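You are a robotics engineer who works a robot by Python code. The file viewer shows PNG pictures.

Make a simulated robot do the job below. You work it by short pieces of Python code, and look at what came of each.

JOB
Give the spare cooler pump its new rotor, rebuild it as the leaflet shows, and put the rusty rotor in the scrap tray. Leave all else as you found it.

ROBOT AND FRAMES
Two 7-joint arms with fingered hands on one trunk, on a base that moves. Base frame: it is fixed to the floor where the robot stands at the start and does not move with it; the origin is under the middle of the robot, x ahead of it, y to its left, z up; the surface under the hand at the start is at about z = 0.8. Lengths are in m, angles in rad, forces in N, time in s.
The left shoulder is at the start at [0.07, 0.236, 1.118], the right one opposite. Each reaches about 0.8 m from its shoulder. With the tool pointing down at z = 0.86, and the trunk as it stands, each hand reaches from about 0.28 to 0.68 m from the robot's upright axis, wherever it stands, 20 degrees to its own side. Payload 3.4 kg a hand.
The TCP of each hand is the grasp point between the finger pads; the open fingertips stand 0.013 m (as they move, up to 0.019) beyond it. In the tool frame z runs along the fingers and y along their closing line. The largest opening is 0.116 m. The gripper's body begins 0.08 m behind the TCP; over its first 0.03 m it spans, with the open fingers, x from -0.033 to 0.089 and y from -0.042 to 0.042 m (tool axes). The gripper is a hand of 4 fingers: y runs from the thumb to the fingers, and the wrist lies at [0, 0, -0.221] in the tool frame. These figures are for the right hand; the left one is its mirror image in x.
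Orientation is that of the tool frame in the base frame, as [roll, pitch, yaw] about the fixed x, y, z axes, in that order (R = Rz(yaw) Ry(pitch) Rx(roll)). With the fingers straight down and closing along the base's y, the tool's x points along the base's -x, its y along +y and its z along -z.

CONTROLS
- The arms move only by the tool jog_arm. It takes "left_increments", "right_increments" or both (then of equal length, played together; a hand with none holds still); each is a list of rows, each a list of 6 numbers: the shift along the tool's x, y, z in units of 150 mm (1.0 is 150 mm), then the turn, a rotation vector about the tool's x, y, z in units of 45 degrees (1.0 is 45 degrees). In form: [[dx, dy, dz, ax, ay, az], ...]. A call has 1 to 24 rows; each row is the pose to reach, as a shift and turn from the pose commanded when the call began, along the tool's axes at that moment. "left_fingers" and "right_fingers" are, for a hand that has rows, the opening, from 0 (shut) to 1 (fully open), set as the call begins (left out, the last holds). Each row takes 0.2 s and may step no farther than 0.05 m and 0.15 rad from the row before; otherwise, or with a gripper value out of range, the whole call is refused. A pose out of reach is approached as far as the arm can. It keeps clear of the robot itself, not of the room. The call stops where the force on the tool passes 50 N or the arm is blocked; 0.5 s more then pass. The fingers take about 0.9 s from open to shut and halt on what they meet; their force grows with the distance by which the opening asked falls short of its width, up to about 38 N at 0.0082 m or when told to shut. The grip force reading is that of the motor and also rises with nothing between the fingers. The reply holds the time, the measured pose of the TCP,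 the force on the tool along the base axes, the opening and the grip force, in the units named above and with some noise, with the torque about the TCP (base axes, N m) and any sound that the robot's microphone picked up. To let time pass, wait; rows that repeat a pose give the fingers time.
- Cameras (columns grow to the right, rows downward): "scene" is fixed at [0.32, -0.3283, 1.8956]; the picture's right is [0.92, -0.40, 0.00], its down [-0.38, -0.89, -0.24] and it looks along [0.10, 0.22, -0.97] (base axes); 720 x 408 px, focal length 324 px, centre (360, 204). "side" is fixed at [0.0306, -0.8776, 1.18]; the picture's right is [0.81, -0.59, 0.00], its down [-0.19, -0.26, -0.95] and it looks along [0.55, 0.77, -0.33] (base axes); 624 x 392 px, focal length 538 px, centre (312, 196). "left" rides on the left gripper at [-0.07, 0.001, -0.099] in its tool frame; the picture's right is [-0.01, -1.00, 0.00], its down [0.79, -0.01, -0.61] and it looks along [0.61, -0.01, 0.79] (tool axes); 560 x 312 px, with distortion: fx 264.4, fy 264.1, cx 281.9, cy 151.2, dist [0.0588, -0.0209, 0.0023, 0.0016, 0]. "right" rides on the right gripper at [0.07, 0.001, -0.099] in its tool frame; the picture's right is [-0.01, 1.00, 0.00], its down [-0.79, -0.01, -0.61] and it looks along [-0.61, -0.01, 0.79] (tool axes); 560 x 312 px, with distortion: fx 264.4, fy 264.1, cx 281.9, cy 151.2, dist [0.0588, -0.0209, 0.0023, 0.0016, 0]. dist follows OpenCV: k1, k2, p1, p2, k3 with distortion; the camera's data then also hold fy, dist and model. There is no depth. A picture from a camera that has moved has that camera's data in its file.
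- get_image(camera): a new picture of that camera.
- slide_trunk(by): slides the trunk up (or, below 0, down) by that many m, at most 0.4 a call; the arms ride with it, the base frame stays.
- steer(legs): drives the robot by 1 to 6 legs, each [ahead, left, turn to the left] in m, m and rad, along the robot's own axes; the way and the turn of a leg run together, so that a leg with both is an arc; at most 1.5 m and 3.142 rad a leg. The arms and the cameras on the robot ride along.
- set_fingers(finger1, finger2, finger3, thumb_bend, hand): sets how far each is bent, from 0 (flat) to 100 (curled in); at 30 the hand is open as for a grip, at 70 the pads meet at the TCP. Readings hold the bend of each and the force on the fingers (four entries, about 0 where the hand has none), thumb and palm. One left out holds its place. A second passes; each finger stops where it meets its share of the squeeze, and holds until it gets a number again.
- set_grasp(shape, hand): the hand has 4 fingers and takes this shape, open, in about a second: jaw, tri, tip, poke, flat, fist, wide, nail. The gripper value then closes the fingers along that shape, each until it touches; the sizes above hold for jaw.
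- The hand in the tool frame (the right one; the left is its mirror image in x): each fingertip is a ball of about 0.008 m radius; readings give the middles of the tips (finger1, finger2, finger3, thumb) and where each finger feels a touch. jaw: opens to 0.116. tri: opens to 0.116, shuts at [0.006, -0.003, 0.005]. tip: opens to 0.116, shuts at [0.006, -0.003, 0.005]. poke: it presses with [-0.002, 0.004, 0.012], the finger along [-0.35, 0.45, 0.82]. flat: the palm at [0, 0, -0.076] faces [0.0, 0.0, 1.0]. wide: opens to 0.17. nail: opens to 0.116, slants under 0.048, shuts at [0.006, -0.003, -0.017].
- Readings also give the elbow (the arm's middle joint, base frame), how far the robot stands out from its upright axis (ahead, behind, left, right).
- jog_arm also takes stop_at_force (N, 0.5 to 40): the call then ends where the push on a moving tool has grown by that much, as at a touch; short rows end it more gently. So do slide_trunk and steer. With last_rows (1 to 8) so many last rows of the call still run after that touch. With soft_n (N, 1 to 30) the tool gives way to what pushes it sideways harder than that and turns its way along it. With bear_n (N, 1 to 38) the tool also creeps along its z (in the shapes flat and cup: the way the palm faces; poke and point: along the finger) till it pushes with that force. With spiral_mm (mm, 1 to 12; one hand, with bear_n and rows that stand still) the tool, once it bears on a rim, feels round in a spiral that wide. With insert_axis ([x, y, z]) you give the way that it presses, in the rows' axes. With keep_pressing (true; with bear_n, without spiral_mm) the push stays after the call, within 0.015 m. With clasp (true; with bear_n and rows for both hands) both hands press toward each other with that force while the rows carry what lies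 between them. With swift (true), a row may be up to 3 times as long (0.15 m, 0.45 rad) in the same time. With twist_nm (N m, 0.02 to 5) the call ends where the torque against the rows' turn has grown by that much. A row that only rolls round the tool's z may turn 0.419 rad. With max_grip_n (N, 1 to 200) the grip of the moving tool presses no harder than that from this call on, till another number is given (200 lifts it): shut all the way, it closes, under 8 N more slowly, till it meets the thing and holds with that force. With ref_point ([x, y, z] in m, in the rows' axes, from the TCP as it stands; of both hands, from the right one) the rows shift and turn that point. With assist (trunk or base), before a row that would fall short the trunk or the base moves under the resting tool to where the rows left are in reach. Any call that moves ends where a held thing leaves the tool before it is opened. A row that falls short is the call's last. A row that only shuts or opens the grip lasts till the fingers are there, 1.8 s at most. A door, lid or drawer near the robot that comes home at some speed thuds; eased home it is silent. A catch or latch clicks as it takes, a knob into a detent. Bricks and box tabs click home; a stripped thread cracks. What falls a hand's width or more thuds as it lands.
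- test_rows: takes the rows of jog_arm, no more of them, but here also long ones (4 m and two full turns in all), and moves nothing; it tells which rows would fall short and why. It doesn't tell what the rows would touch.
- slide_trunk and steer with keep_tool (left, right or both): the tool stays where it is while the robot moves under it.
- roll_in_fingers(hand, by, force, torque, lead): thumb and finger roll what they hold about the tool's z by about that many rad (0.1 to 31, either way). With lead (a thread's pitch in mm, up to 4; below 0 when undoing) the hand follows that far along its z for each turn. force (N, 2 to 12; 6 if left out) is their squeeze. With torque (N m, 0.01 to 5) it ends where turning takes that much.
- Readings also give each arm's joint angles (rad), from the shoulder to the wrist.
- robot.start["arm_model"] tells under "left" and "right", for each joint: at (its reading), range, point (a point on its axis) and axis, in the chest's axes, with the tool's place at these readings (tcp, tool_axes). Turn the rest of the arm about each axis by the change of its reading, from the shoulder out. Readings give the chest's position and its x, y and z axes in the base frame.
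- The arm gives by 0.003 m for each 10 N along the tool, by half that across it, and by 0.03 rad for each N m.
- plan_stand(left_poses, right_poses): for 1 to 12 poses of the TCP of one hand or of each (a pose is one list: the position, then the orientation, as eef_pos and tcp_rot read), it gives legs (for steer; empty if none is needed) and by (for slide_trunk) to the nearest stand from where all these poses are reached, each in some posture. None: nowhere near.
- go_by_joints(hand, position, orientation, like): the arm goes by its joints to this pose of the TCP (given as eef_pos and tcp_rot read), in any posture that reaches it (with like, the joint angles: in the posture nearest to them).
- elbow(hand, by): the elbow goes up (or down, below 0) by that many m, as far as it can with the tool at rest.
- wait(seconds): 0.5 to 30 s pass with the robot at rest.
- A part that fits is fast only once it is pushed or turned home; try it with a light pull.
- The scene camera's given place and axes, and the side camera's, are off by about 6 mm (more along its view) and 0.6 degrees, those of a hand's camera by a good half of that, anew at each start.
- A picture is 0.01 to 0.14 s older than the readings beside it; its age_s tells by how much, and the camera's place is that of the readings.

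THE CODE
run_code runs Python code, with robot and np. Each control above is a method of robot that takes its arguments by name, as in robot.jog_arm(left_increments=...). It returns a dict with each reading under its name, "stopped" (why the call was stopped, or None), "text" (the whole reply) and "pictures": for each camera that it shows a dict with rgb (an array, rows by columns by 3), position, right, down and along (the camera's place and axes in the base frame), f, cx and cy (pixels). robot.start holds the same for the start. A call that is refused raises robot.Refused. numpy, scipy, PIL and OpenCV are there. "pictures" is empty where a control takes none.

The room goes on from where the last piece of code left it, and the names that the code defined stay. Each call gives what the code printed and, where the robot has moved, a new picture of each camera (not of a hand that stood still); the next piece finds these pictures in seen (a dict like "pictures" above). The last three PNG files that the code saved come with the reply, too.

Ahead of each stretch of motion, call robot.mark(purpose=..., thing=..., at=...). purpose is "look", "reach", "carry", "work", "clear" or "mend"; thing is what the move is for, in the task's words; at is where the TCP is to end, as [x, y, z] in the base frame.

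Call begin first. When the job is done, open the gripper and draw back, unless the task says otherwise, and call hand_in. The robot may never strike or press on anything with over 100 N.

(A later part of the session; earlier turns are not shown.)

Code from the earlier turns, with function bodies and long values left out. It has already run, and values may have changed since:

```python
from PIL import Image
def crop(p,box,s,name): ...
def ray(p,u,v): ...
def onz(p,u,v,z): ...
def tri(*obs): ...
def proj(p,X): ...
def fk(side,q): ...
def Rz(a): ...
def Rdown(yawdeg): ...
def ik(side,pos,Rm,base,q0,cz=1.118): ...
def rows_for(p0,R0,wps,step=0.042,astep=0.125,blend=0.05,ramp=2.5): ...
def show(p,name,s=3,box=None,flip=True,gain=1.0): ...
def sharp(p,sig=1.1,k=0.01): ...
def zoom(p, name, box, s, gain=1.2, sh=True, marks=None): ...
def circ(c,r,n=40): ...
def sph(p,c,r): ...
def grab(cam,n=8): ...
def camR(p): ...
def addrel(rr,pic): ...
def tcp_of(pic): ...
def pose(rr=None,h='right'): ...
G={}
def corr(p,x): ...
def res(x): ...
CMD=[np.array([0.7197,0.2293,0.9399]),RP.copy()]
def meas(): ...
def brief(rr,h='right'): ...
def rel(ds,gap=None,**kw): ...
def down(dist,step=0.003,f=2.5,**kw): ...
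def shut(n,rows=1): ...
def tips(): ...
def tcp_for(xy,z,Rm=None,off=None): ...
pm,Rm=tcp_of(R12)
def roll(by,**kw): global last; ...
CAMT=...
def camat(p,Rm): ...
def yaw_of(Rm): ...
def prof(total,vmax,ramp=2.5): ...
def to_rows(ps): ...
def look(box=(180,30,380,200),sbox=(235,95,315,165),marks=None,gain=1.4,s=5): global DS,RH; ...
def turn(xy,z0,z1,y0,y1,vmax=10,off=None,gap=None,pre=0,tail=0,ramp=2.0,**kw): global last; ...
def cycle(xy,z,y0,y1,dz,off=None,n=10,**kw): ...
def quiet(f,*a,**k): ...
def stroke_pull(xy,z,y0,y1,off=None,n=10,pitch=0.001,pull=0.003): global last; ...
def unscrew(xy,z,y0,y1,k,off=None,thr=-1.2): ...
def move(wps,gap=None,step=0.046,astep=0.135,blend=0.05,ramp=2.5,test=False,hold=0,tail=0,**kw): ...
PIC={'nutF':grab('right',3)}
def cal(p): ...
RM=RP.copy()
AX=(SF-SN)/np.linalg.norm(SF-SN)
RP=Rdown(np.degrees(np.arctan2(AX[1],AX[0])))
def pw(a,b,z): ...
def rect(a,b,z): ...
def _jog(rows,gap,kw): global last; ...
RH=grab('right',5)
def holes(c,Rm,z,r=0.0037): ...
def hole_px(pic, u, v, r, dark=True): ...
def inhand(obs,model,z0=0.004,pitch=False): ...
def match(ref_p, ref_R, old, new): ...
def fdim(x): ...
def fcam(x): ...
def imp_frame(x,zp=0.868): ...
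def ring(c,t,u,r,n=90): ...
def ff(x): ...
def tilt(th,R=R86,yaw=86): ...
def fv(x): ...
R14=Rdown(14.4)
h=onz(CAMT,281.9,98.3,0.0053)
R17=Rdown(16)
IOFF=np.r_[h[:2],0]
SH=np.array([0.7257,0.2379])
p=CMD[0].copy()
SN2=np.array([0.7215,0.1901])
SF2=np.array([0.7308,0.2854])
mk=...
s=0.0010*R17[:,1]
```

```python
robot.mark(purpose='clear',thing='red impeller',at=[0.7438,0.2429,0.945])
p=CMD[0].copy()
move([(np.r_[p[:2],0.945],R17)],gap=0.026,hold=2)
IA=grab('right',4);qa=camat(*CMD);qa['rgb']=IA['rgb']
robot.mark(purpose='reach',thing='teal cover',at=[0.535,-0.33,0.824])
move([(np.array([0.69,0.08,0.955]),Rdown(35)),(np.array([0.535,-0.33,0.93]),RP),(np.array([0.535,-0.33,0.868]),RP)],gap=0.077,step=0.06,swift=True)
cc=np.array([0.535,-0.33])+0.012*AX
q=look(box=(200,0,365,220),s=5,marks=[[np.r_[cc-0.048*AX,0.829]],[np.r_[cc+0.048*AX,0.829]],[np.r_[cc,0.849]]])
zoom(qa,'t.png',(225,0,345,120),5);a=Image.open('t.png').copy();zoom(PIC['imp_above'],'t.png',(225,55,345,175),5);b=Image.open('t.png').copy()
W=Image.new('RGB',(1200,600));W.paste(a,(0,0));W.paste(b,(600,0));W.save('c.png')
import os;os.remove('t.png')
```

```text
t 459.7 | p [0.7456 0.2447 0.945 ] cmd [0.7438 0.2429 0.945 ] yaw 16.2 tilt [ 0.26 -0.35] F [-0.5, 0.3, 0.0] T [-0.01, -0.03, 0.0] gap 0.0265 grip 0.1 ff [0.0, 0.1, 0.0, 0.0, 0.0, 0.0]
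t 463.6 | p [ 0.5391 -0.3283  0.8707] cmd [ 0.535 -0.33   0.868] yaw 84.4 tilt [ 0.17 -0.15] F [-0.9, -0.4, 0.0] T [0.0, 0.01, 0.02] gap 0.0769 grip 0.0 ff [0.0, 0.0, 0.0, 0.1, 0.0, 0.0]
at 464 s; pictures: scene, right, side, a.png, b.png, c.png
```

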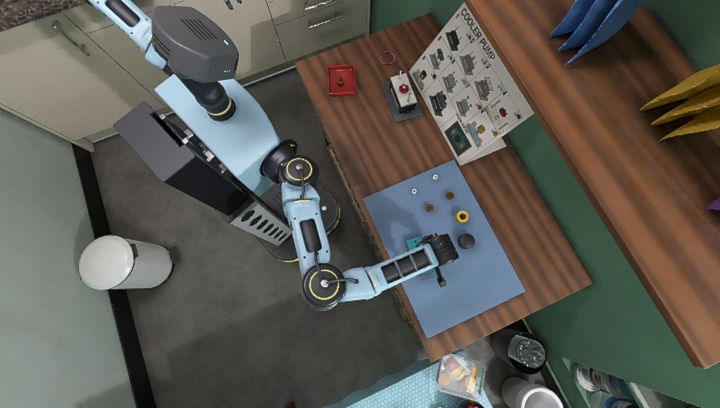

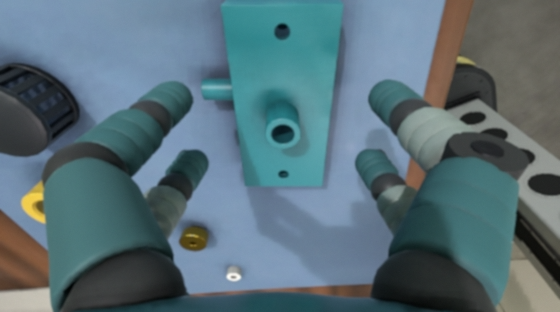

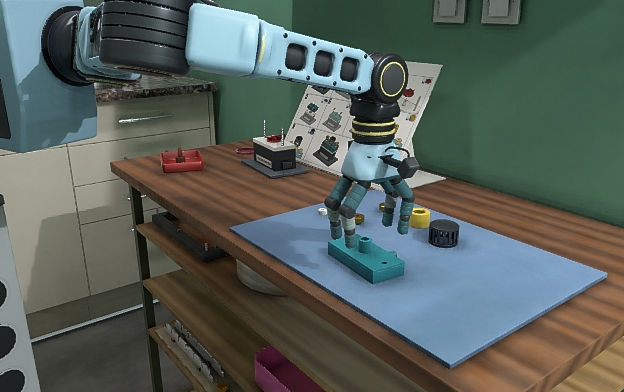

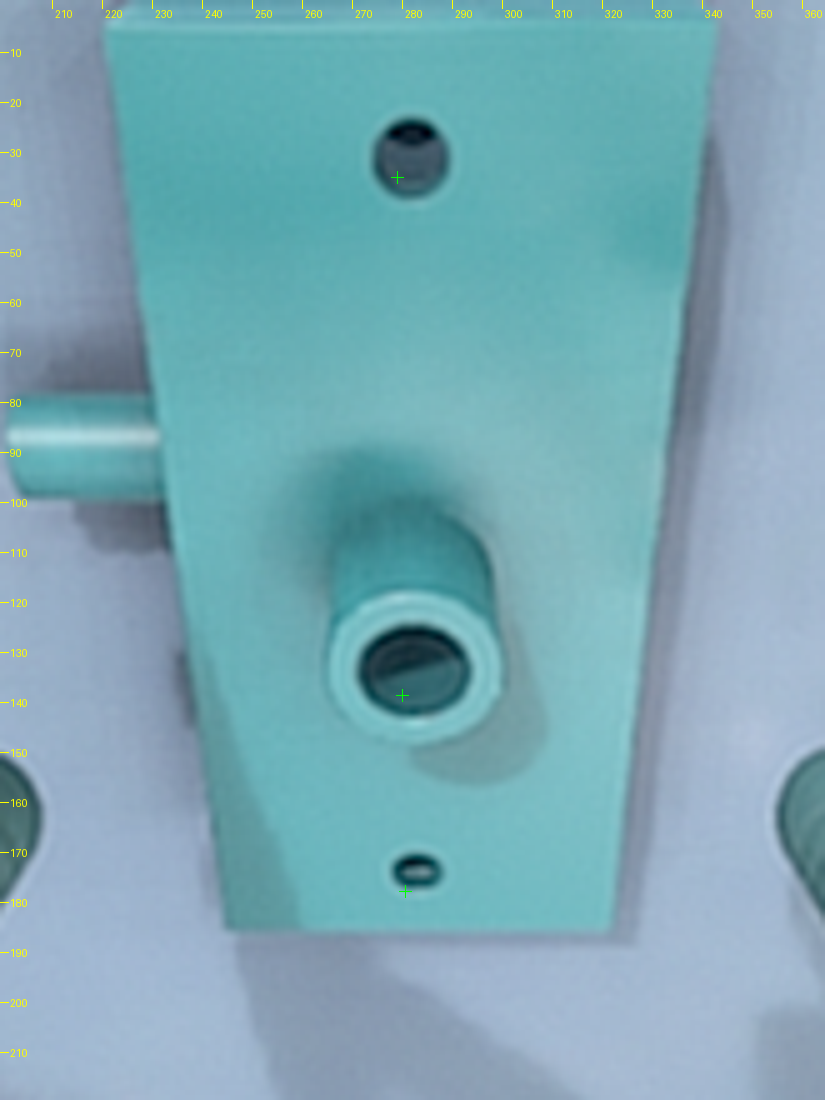

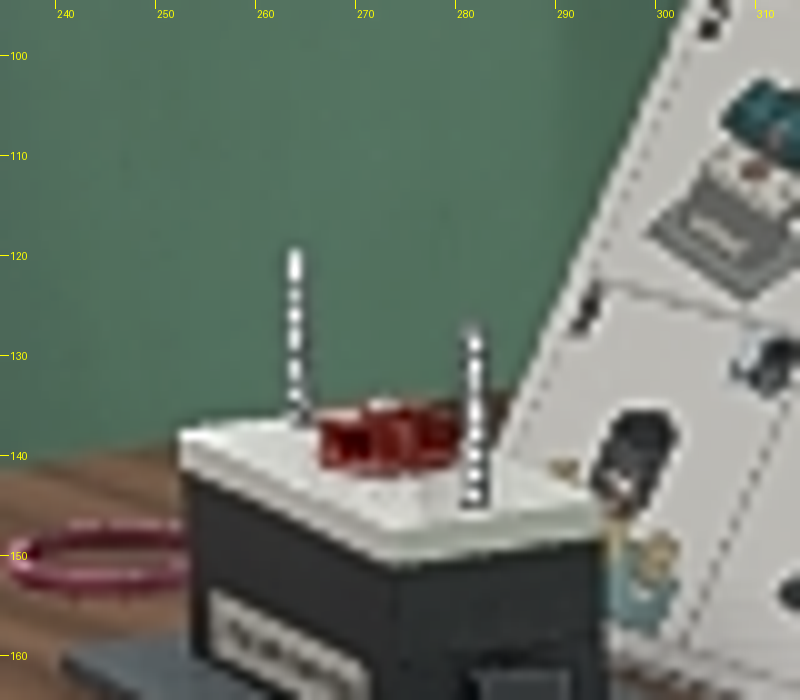

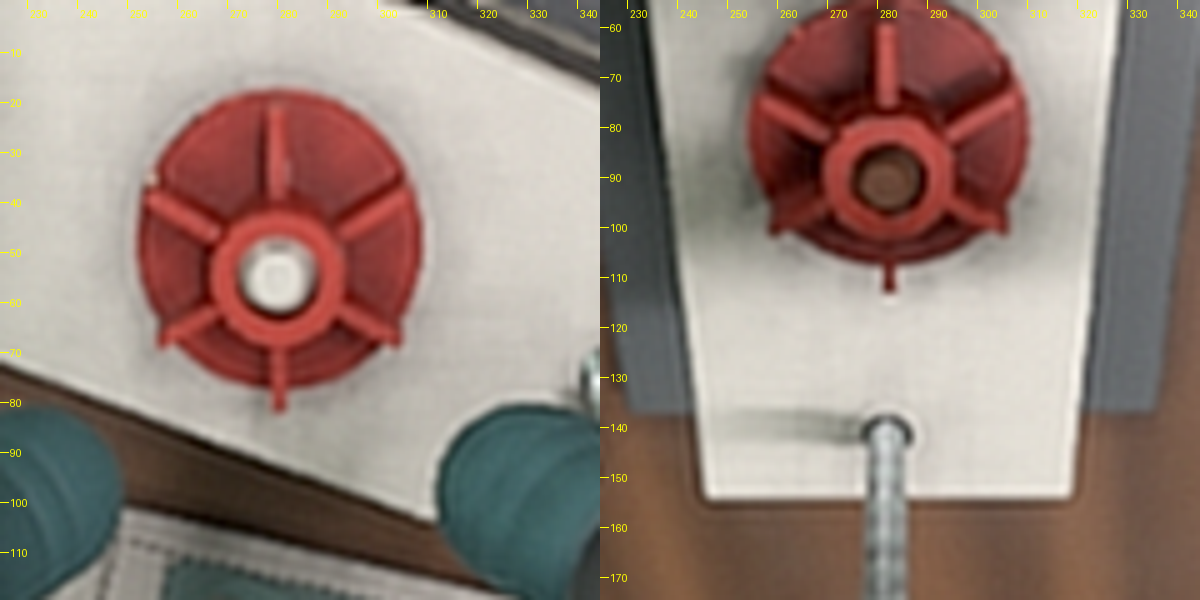

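```python
cv=np.array([0.5338,-0.3306])
move([(np.r_[cv,0.833],RP)],step=0.03)
down(0.0085,0.003,2.5)
shut(12)
q=look(box=(200,30,365,260),s=5,marks=None)
print(tips())
```

```text
t 464.6 | p [ 0.5371 -0.3302  0.835 ] cmd [ 0.5338 -0.3306  0.833 ] yaw 84.4 tilt [0.14 0.  ] F [0.5, 0.1, -0.1] T [0.01, 0.0, 0.0] gap 0.0769 grip 0.1 ff [0.0, 0.0, 0.0, 0.0, 0.1, 0.0]
t 465.6 | p [ 0.5372 -0.3296  0.825 ] cmd [ 0.5338 -0.3306  0.8245] yaw 84.4 tilt [ 0.09 -0.05] F [-0.3, -0.6, -0.1] T [-0.01, 0.04, 0.0] gap 0.0769 grip 0.0 ff [0.1, 0.1, 0.0, 0.0, 0.0, 0.0]
t 467.3 | p [ 0.5372 -0.3296  0.8248] cmd [ 0.5338 -0.3306  0.8245] yaw 84.4 tilt [ 0.1  -0.06] F [-0.5, -0.7, -0.4] T [-0.04, 0.03, -0.01] gap 0.0527 grip 11.8 ff [11.0, 10.8, 10.5, 0.0, 11.4, 0.0]
   > right_mean force: [0.1, -0.01, 0.01]
   > right_touch: [[0.019, 0.0302, 0.0036], [-0.019, 0.03, 0.0036], [-0.0186, -0.0285, 0.0041], [0.0193, -0.0285, 0.0036]]
[[ 0.018   0.0357  0.0035]
 [-0.0187  0.0352  0.0039]
 [-0.0192 -0.0338  0.0045]
 [ 0.0187 -0.0323  0.0033]]
at 467 s; pictures: scene, right, side, a.png, b.png
```

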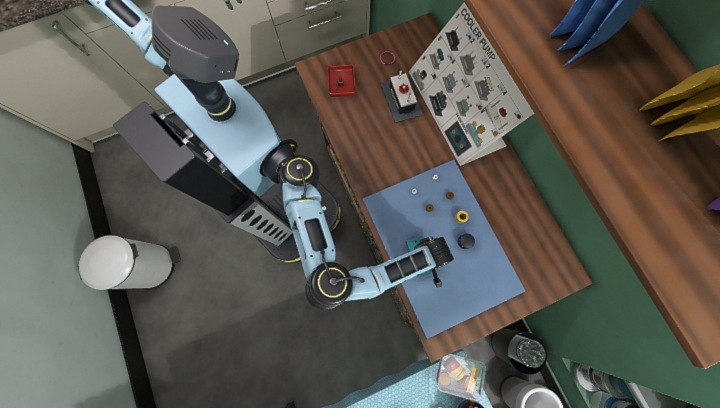

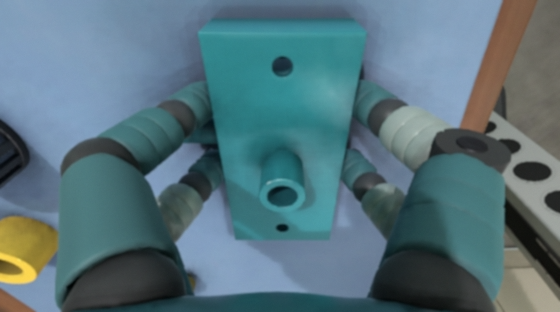

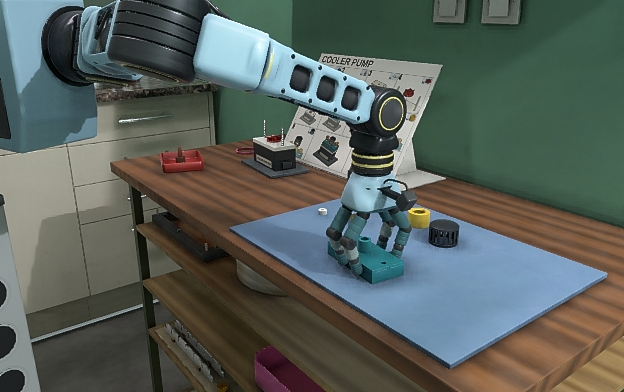

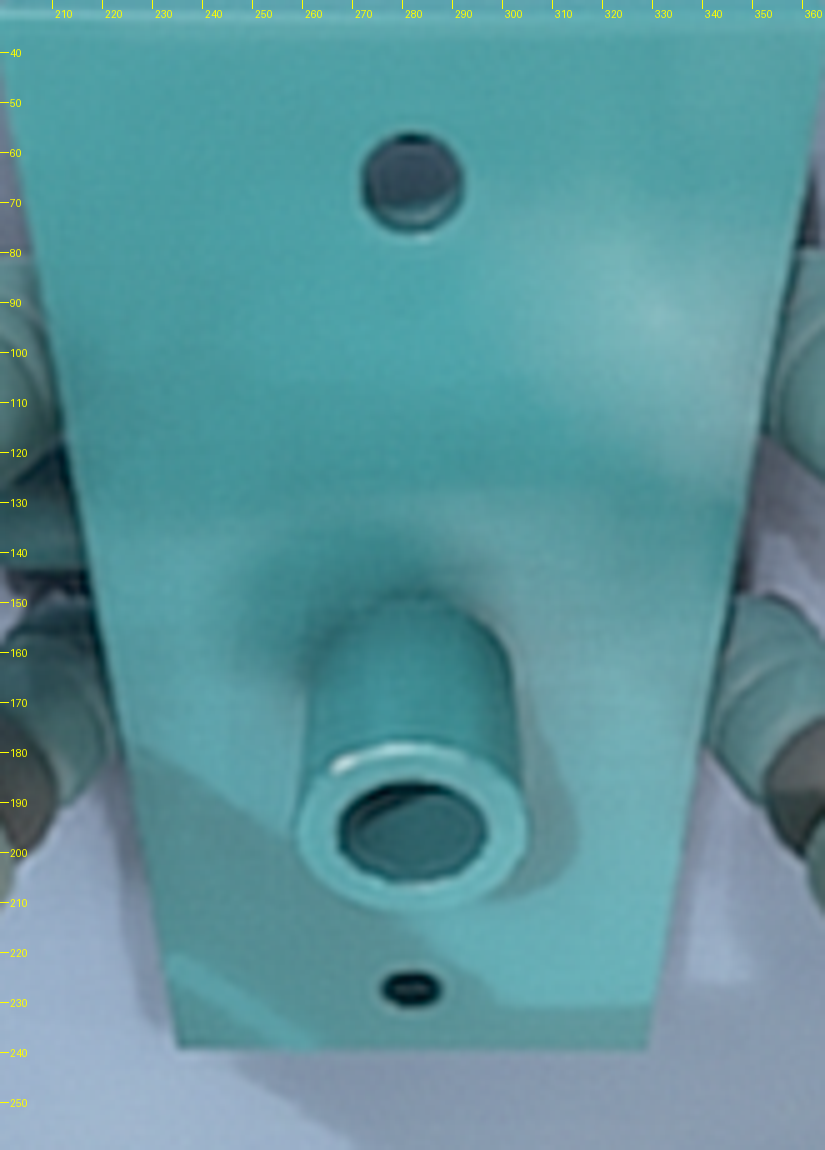

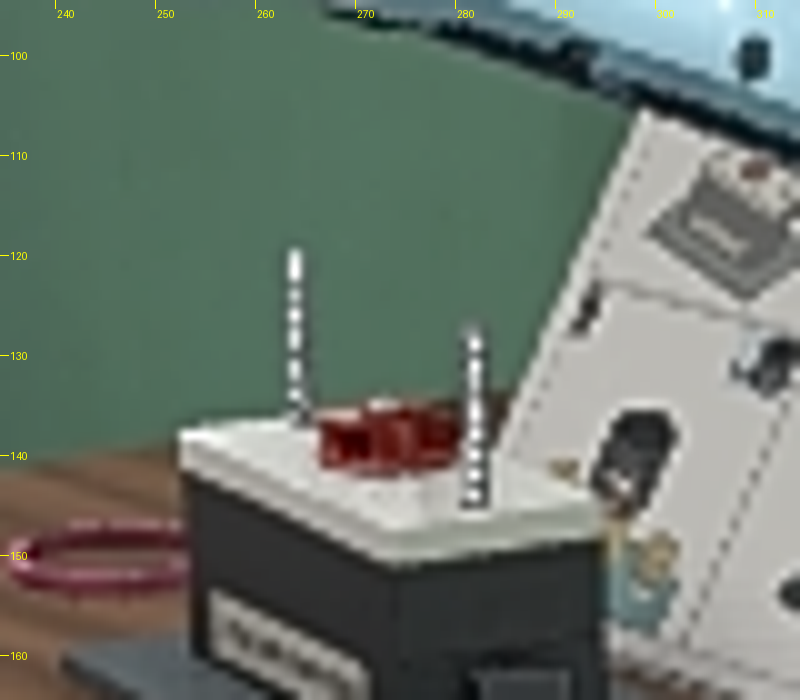

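```python
model=[(0.048,0,0),(-0.048,0,0),(0,0,-0.0197)]
old,f0=inhand([(280.7,67),(282.2,229),(281.5,198)],model,z0=-0.004)
new,f1=inhand([(282,66),(281.8,227.3),(282,195.5)],model,z0=-0.004)
print(old,f0,new,f1)
pm,Rm_=match(G['cover_top'],RP,old,new);print(pm,yaw_of(Rm_))
yy=np.degrees(np.arctan2(*(SF2-SN2)[::-1]));Rd=Rdown(yy)@Rz(-new[3]);pd=np.r_[(SN2+SF2)/2,0]-Rd@np.r_[new[:2],0];print(yy,pd,yaw_of(Rd))
Rc=Rdown((yaw_of(Rm_)+yaw_of(Rd))/2);pc=(pm[:2]+pd[:2])/2
robot.mark(purpose='carry',thing='teal cover',at=[pc[0],pc[1],0.886])
move([(np.r_[cv,0.90],RP),(np.array([0.69,0.04,0.965]),Rc),(np.r_[pc,0.962],Rc,0.02),(np.r_[pc,0.938],Rc)],step=0.055,swift=True)
q=look(box=(180,0,385,260),s=4)
zoom(PIC['cover_top'],'c.png',(180,0,385,260),4,gain=1.4)
```

```text
[-0.0122  0.0008 -0.0042  0.      0.    ] [-0.07  0.03 -0.11  0.22  0.16 -0.19  0.  ] [-0.0123  0.0009 -0.0028  0.0071  0.    ] [-0.01  0.   -0.02  0.01  0.03 -0.01  0.  ]
Traceback (most recent call last):
  File "code103", line 5, in <module>
    pm,Rm_=match(G['cover_top'],RP,old,new);print(pm,yaw_of(Rm_))
           ~~~~~^^^^^^^^^^^^^^^^^^^^^^^^^^^
  File "code73", line 20, in match
    Rn=ref_R@Rz(old[3]-new[3]);return ref_p+ref_R@old[:3]-Rn@new[:3],Rn
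                                      ~~~~~^~~~~~~~~~~~~~
ValueError: setting an array element with a sequence. The requested array has an inhomogeneous shape after 2 dimensions. The detected shape was (2, 3) + inhomogeneous part.
at 467 s; pictures: none, as the robot has not moved
```

```python
pm,Rm_=match(G['cover_top'][0],RP,old,new);print(pm,yaw_of(Rm_),G['cover_top'][1:])
yy=np.degrees(np.arctan2(*(SF2-SN2)[::-1]));Rd=Rdown(yy)@Rz(-new[3]);pd=np.r_[(SN2+SF2)/2,0]-Rd@np.r_[new[:2],0];print(yy,pd,yaw_of(Rd))
Rc=Rdown((yaw_of(Rm_)+yaw_of(Rd))/2);pc=(pm[:2]+pd[:2])/2
assert abs(yaw_of(Rc)-84.6)<1.2 and np.linalg.norm(pc-[0.7255,0.2253])<0.002
robot.mark(purpose='carry',thing='teal cover',at=[float(pc[0]),float(pc[1]),0.886])
move([(np.r_[cv,0.90],RP),(np.array([0.69,0.04,0.965]),Rc),(np.r_[pc,0.962],Rc,0.02),(np.r_[pc,0.938],Rc)],step=0.055,swift=True)
q=look(box=(150,0,415,260),s=4)
zoom(PIC['cover_top'],'c.png',(150,0,415,260),4,gain=1.4)
```

```text
[0.7253 0.2252 0.9394] 84.46493841343228 (array([[-0.1034, -0.9946,  0.    ],
       [-0.9946,  0.1034,  0.    ],
       [ 0.    ,  0.    , -1.    ]]),)
84.42634964743688 [0.726  0.2254 0.    ] 84.8306362922648
t 471.3 | p [0.7275 0.2267 0.9381] cmd [0.7256 0.2253 0.938 ] yaw 84.8 tilt [ 0.29 -0.32] F [0.2, 0.2, -0.6] T [0.01, -0.01, 0.0] gap 0.0521 grip 11.4 ff [10.4, 10.5, 9.9, 0.0, 10.9, 0.1]
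   > right_touch: [[0.0195, 0.0308, 0.0037], [-0.0185, 0.0295, 0.004], [-0.0196, -0.0293, 0.0039], [0.0191, -0.0276, 0.0044]]
at 471 s; pictures: scene, right, side, a.png, b.png, c.png
```

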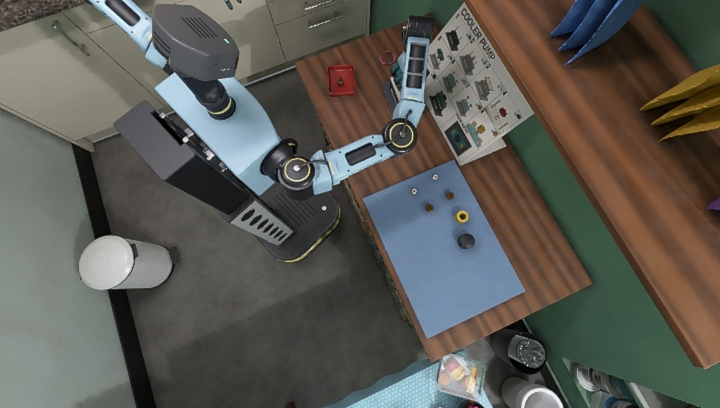

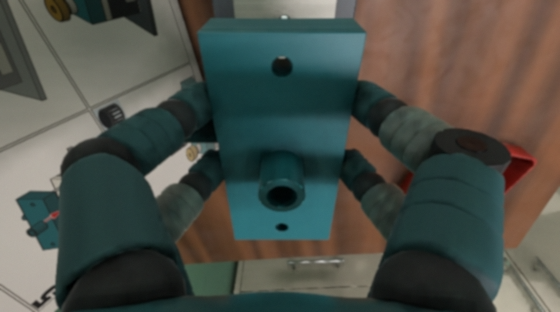

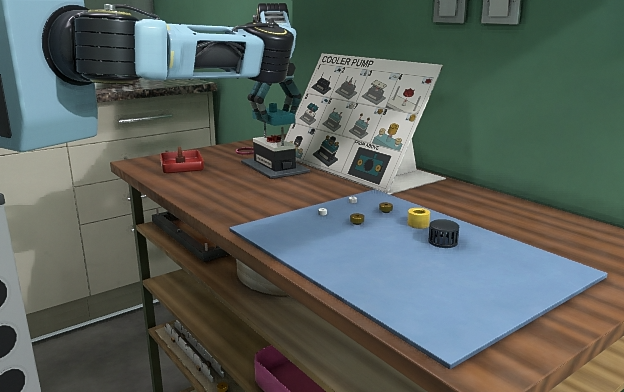

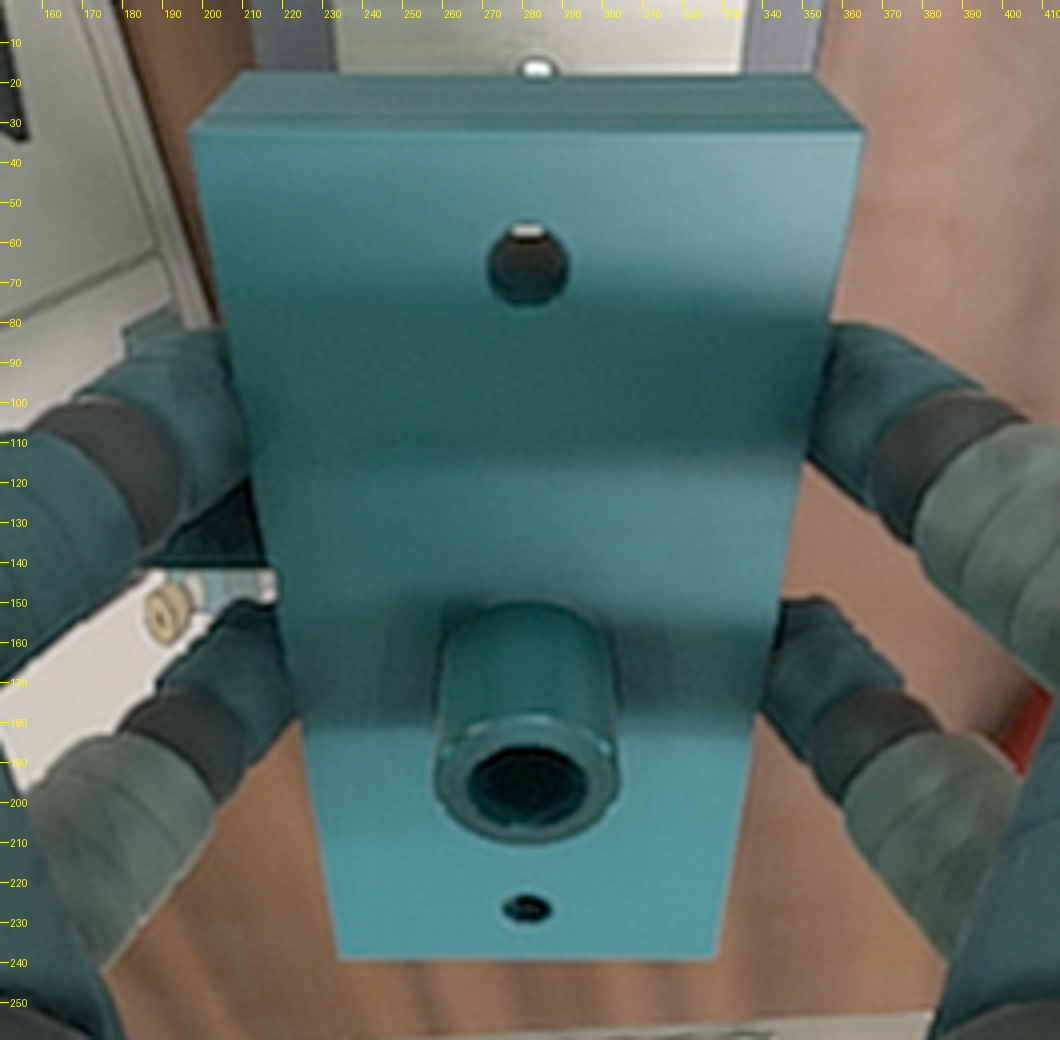

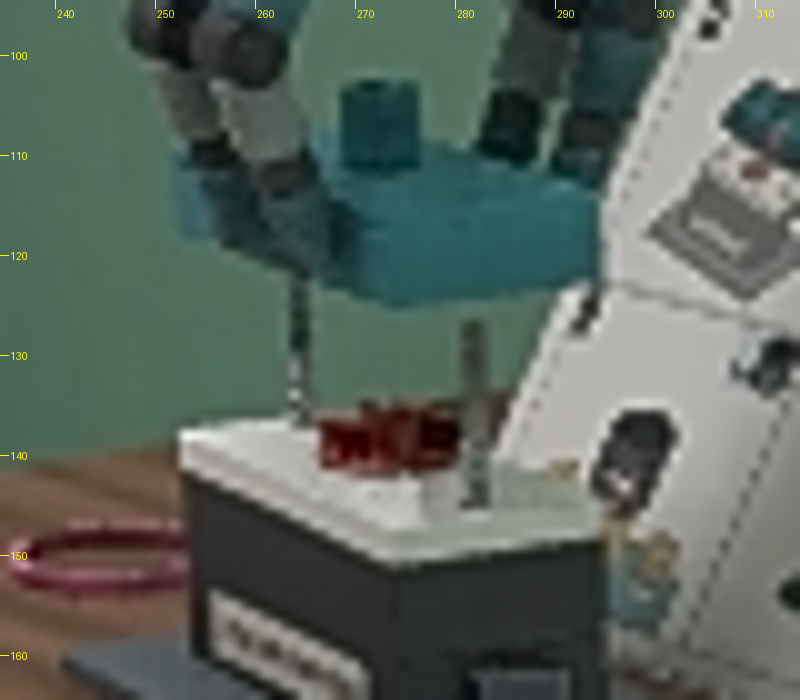

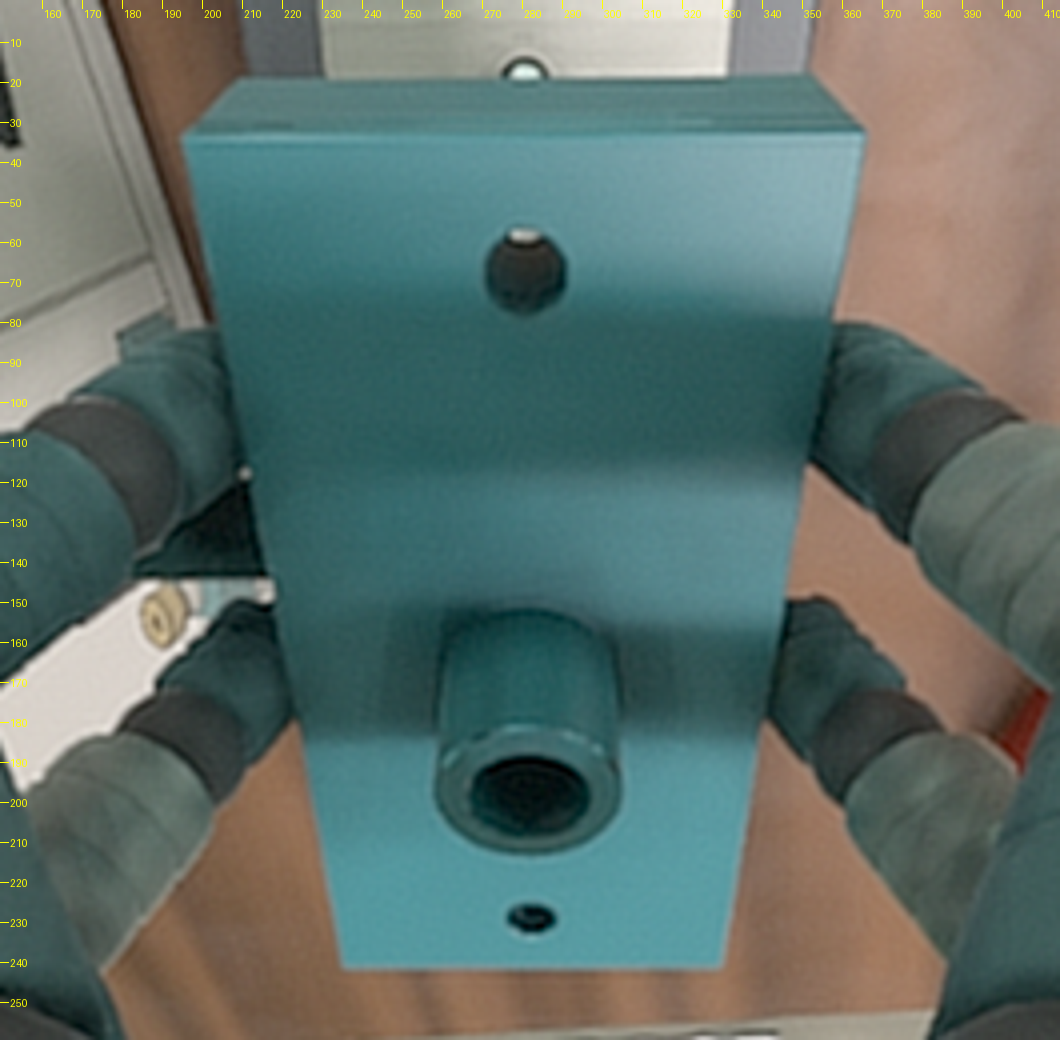

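```python
st=onz(CAMT,283.7,18.6,0.070);ho=onz(CAMT,281.5,66,-0.0028);hf=onz(CAMT,281.2,226.8,-0.0028)
st0=onz(CAMT,280.6,19,0.070);ho0=onz(CAMT,280.8,67.7,-0.0042)
print(st,ho,hf,st0,ho0)
s=Rc[:,1]*0.0014
rel([s+[0,0,-0.002],s+[0,0,-0.005]])
down(0.016,0.002,2.0)
q=look(box=(220,0,345,110),s=7)
```

```text
[0.0372 0.0026 0.07  ] [ 0.0357  0.0011 -0.0028] [-0.0598  0.0002 -0.0028] [0.037  0.0008 0.07  ] [ 0.0356  0.0008 -0.0042]
t 472.1 | p [0.7259 0.2265 0.933 ] cmd [0.7242 0.2254 0.933 ] yaw 84.8 tilt [ 0.28 -0.35] F [0.8, -0.1, -1.8] T [-0.02, -0.02, -0.01] gap 0.0521 grip 12.2 ff [10.4, 10.4, 9.9, 0.1, 10.9, 0.2]
   > right_touch: [[0.0198, 0.0301, 0.0042], [-0.0194, 0.0287, 0.0035], [-0.019, -0.0293, 0.0043], [0.0189, -0.0281, 0.0042]]
t 474.3 | p [0.7256 0.2255 0.9154] cmd [0.7242 0.2254 0.917 ] yaw 84.8 tilt [ 0.22 -0.32] F [-0.2, 0.3, -1.1] T [-0.01, 0.0, 0.0] gap 0.0521 grip 12.0 ff [10.5, 10.5, 10.0, 0.1, 11.1, 0.0]
   > right_touch: [[0.0187, 0.03, 0.0042], [-0.0189, 0.0291, 0.0045], [-0.0186, -0.0285, 0.004], [0.0177, -0.0277, 0.0037]]
at 474 s; pictures: scene, right, side, a.png, b.png
```

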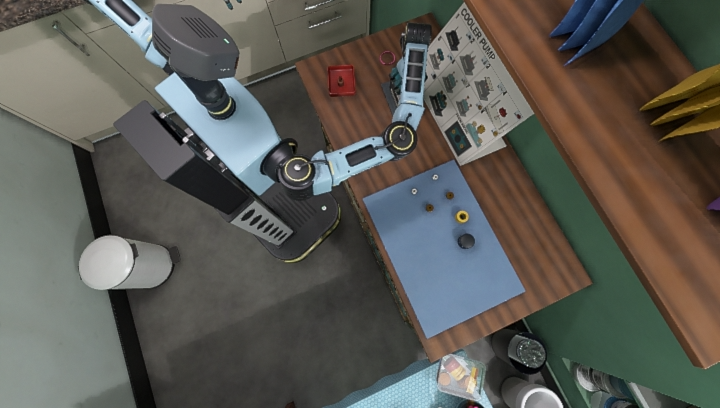

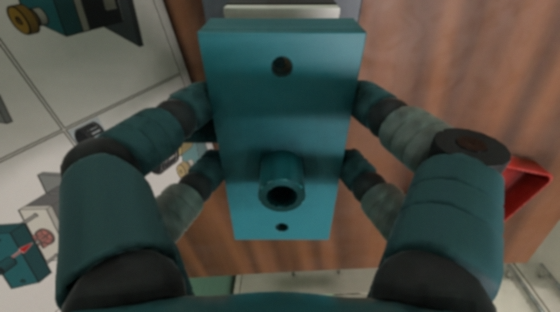

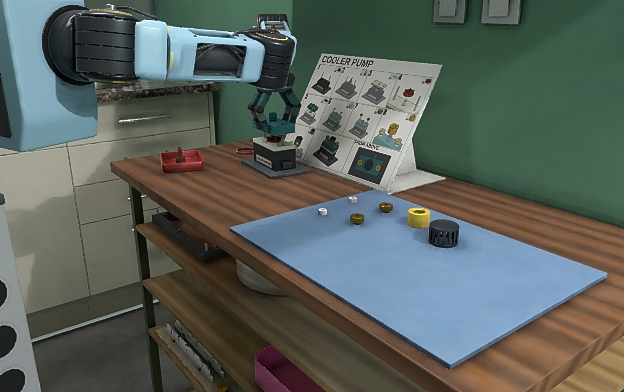

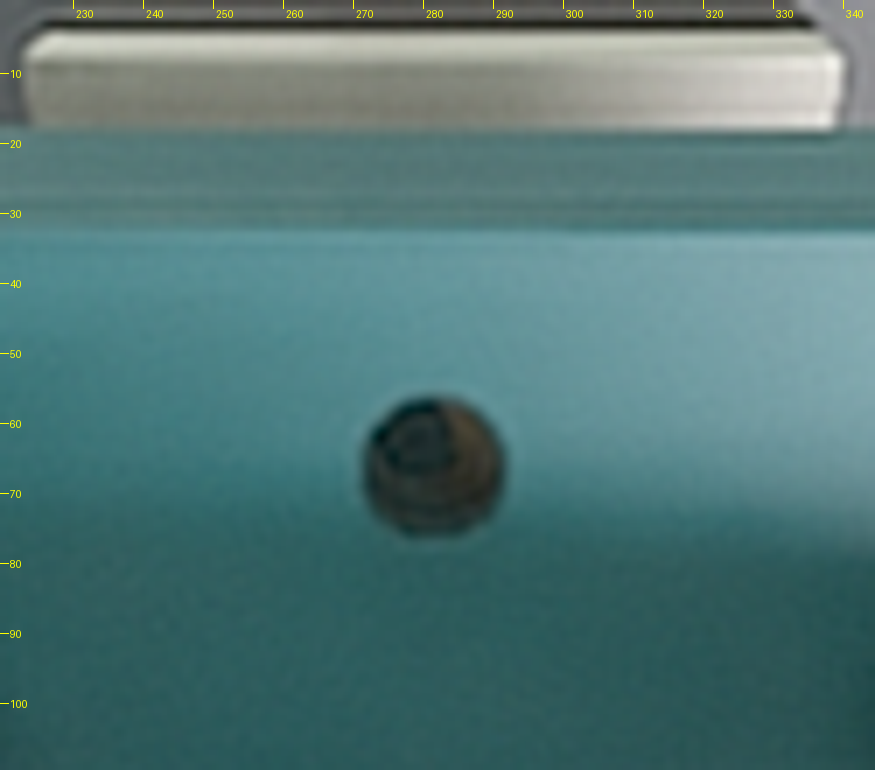

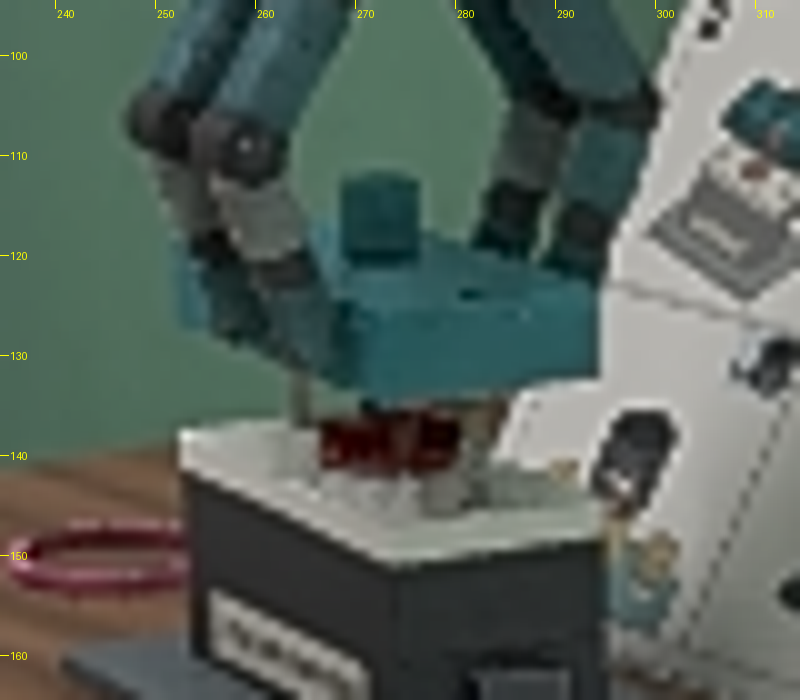

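```python
s=-Rc[:,1]*0.0006
rel([s+[0,0,-0.004*(i+1)] for i in range(6)]+[s+[0,0,-0.024-0.002*(i+1)] for i in range(5)],stop_at_force=3)
q=look(box=(180,0,385,300),s=3.5)
zoom(PIC['cover_hold'],'c.png',(180,0,385,300),3.5,gain=1.4)
```

```text
t 477.1 | p [0.7266 0.226  0.886 ] cmd [0.7248 0.2254 0.8865] yaw 84.8 tilt [ 0.16 -0.26] F [-0.1, 0.1, -0.6] T [0.08, 0.04, -0.01] gap 0.0521 grip 12.2 ff [10.5, 10.7, 10.0, 0.1, 11.1, 0.1]
   > right_touch: [[0.0191, 0.0298, 0.0043], [-0.0197, 0.0287, 0.0033], [-0.0199, -0.029, 0.004], [0.0192, -0.0281, 0.0045]]
   > stopped in row 11 (right hand): the force on the tool changed by as much as was asked; the commanded pose now lies on the row's line, as far along as the tool got
at 477 s; pictures: scene, right, side, a.png, b.png, c.png
```

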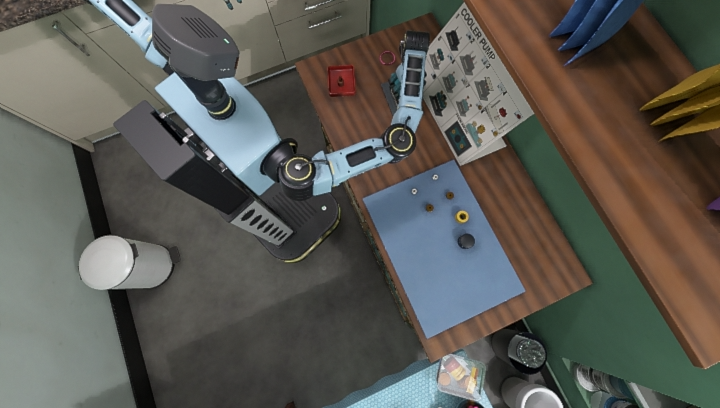

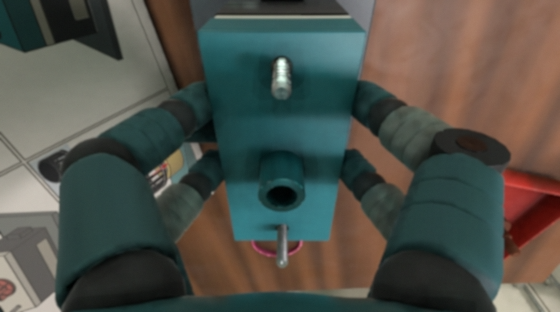

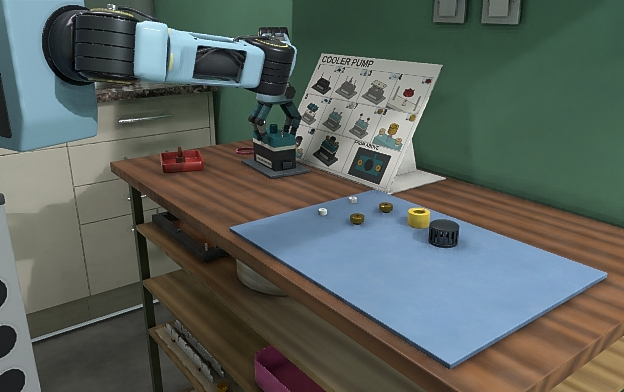

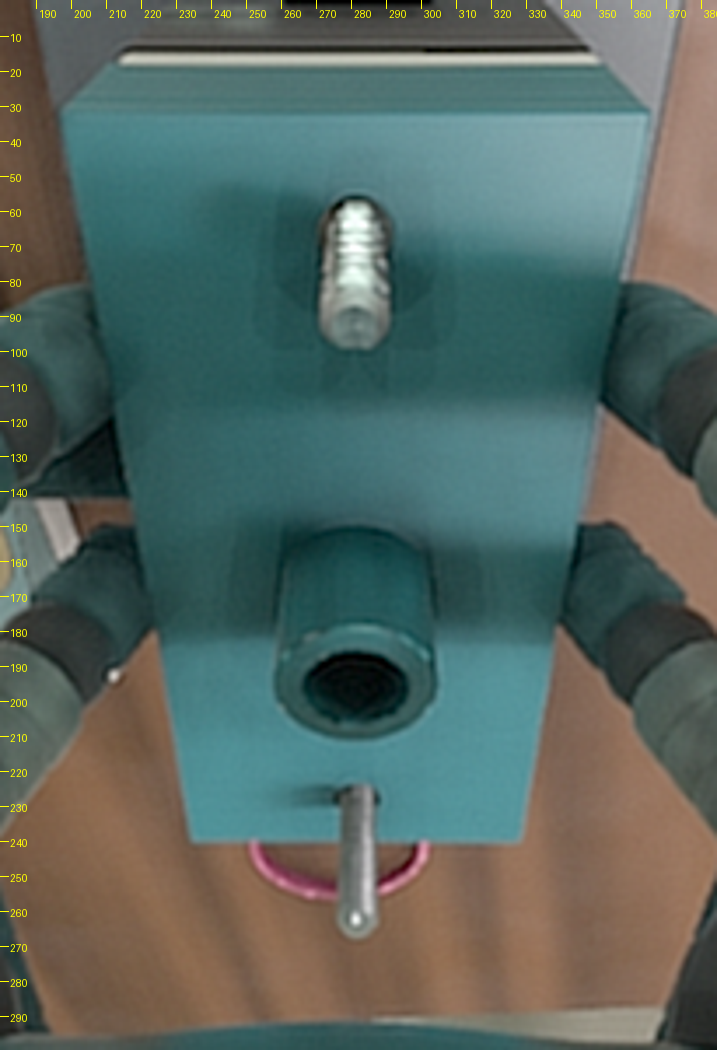

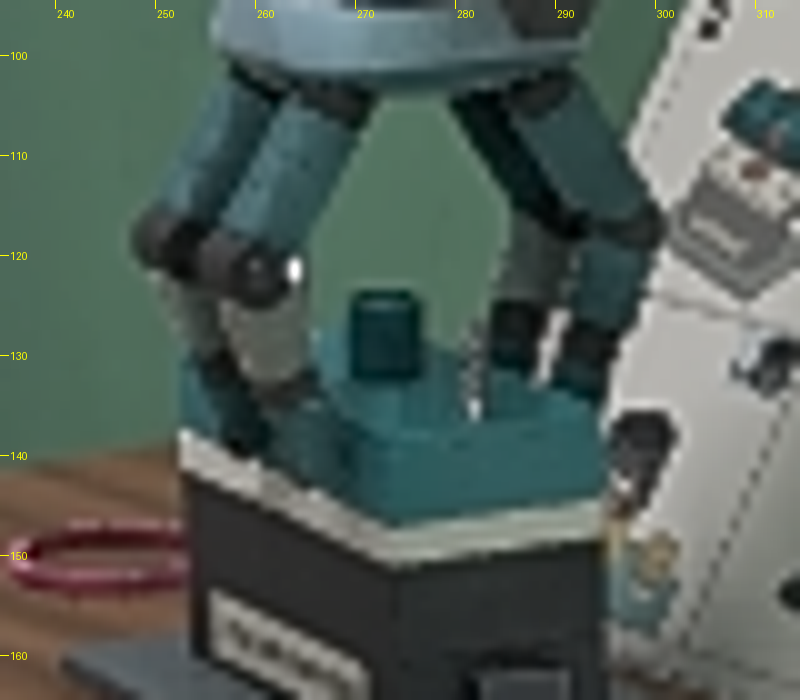

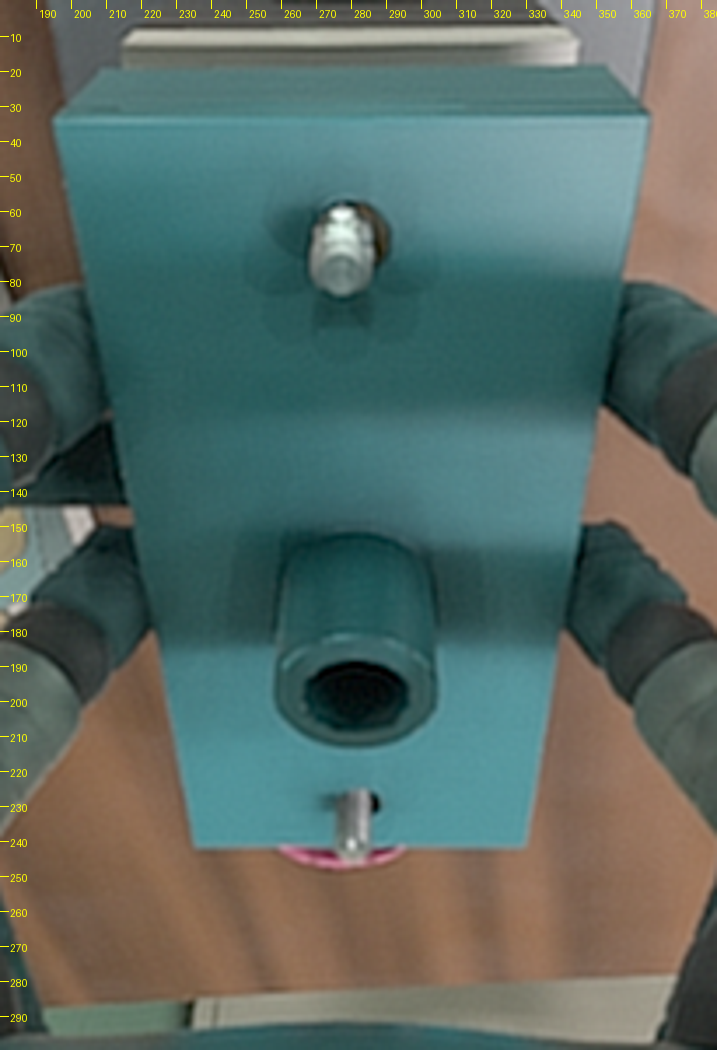

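```python
print(onz(q,281,93,0.912),onz(q,281.7,262.5,0.912),onz(q,281.3,195,0.910))
robot.mark(purpose='clear',thing='teal cover',at=[0.7248,0.2254,0.95])
p=CMD[0].copy()
move([(np.r_[p[:2],0.95],CMD[1])],gap=0.078,hold=2)
CA=grab('right',4);qa=camat(*CMD);qa['rgb']=CA['rgb']
robot.mark(purpose='reach',thing='white spacer',at=tcp_for((0.615,-0.11),0.80,RM).round(4).tolist())
last=robot.set_grasp(shape='nail',hand='right');brief(last)
sp=np.array([0.615,-0.11])
move([(np.array([0.69,0.08,0.95]),RM),(tcp_for(sp,0.88,RM),RM),(tcp_for(sp,0.822,RM),RM)],gap=0.028,step=0.055,swift=True)
q=look(box=(230,50,335,155),s=8,marks=[circ(np.r_[sp,0.8155],0.008),[np.r_[sp,0.8155]]])
zoom(qa,'c.png',(220,0,345,190),5,marks=[[np.r_[SN2,0.912]],[np.r_[SF2,0.912]],[np.r_[SH,0.91]]])
```

```text
[0.7206 0.1899 0.912 ] [0.7298 0.2835 0.912 ] [0.7252 0.2363 0.91  ]
t 479.4 | p [0.7256 0.2271 0.9492] cmd [0.7248 0.2254 0.95  ] yaw 84.8 tilt [ 0.22 -0.2 ] F [0.7, 0.2, 0.1] T [0.03, 0.0, 0.0] gap 0.077 grip 0.1 ff [0.1, 0.1, 0.0, 0.0, 0.1, 0.0]
t 480.3 | p [0.7256 0.2271 0.9489] cmd [0.7248 0.2254 0.95  ] yaw 84.8 tilt [ 0.2  -0.28] F [0.1, 0.6, 0.3] T [-0.03, -0.01, 0.01] gap 0.1146 grip 0.0 ff [0.1, 0.0, 0.1, 0.0, 0.1, 0.0]
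t 483.4 | p [ 0.6178 -0.0899  0.8231] cmd [ 0.6156 -0.091   0.822 ] yaw 88.4 tilt [ 0.04 -0.42] F [0.1, 0.9, -0.8] T [0.01, 0.02, 0.03] gap 0.0281 grip 0.0 ff [0.1, 0.0, 0.0, 0.0, 0.0, 0.1]
at 483 s; pictures: scene, right, side, a.png, b.png, c.png
```

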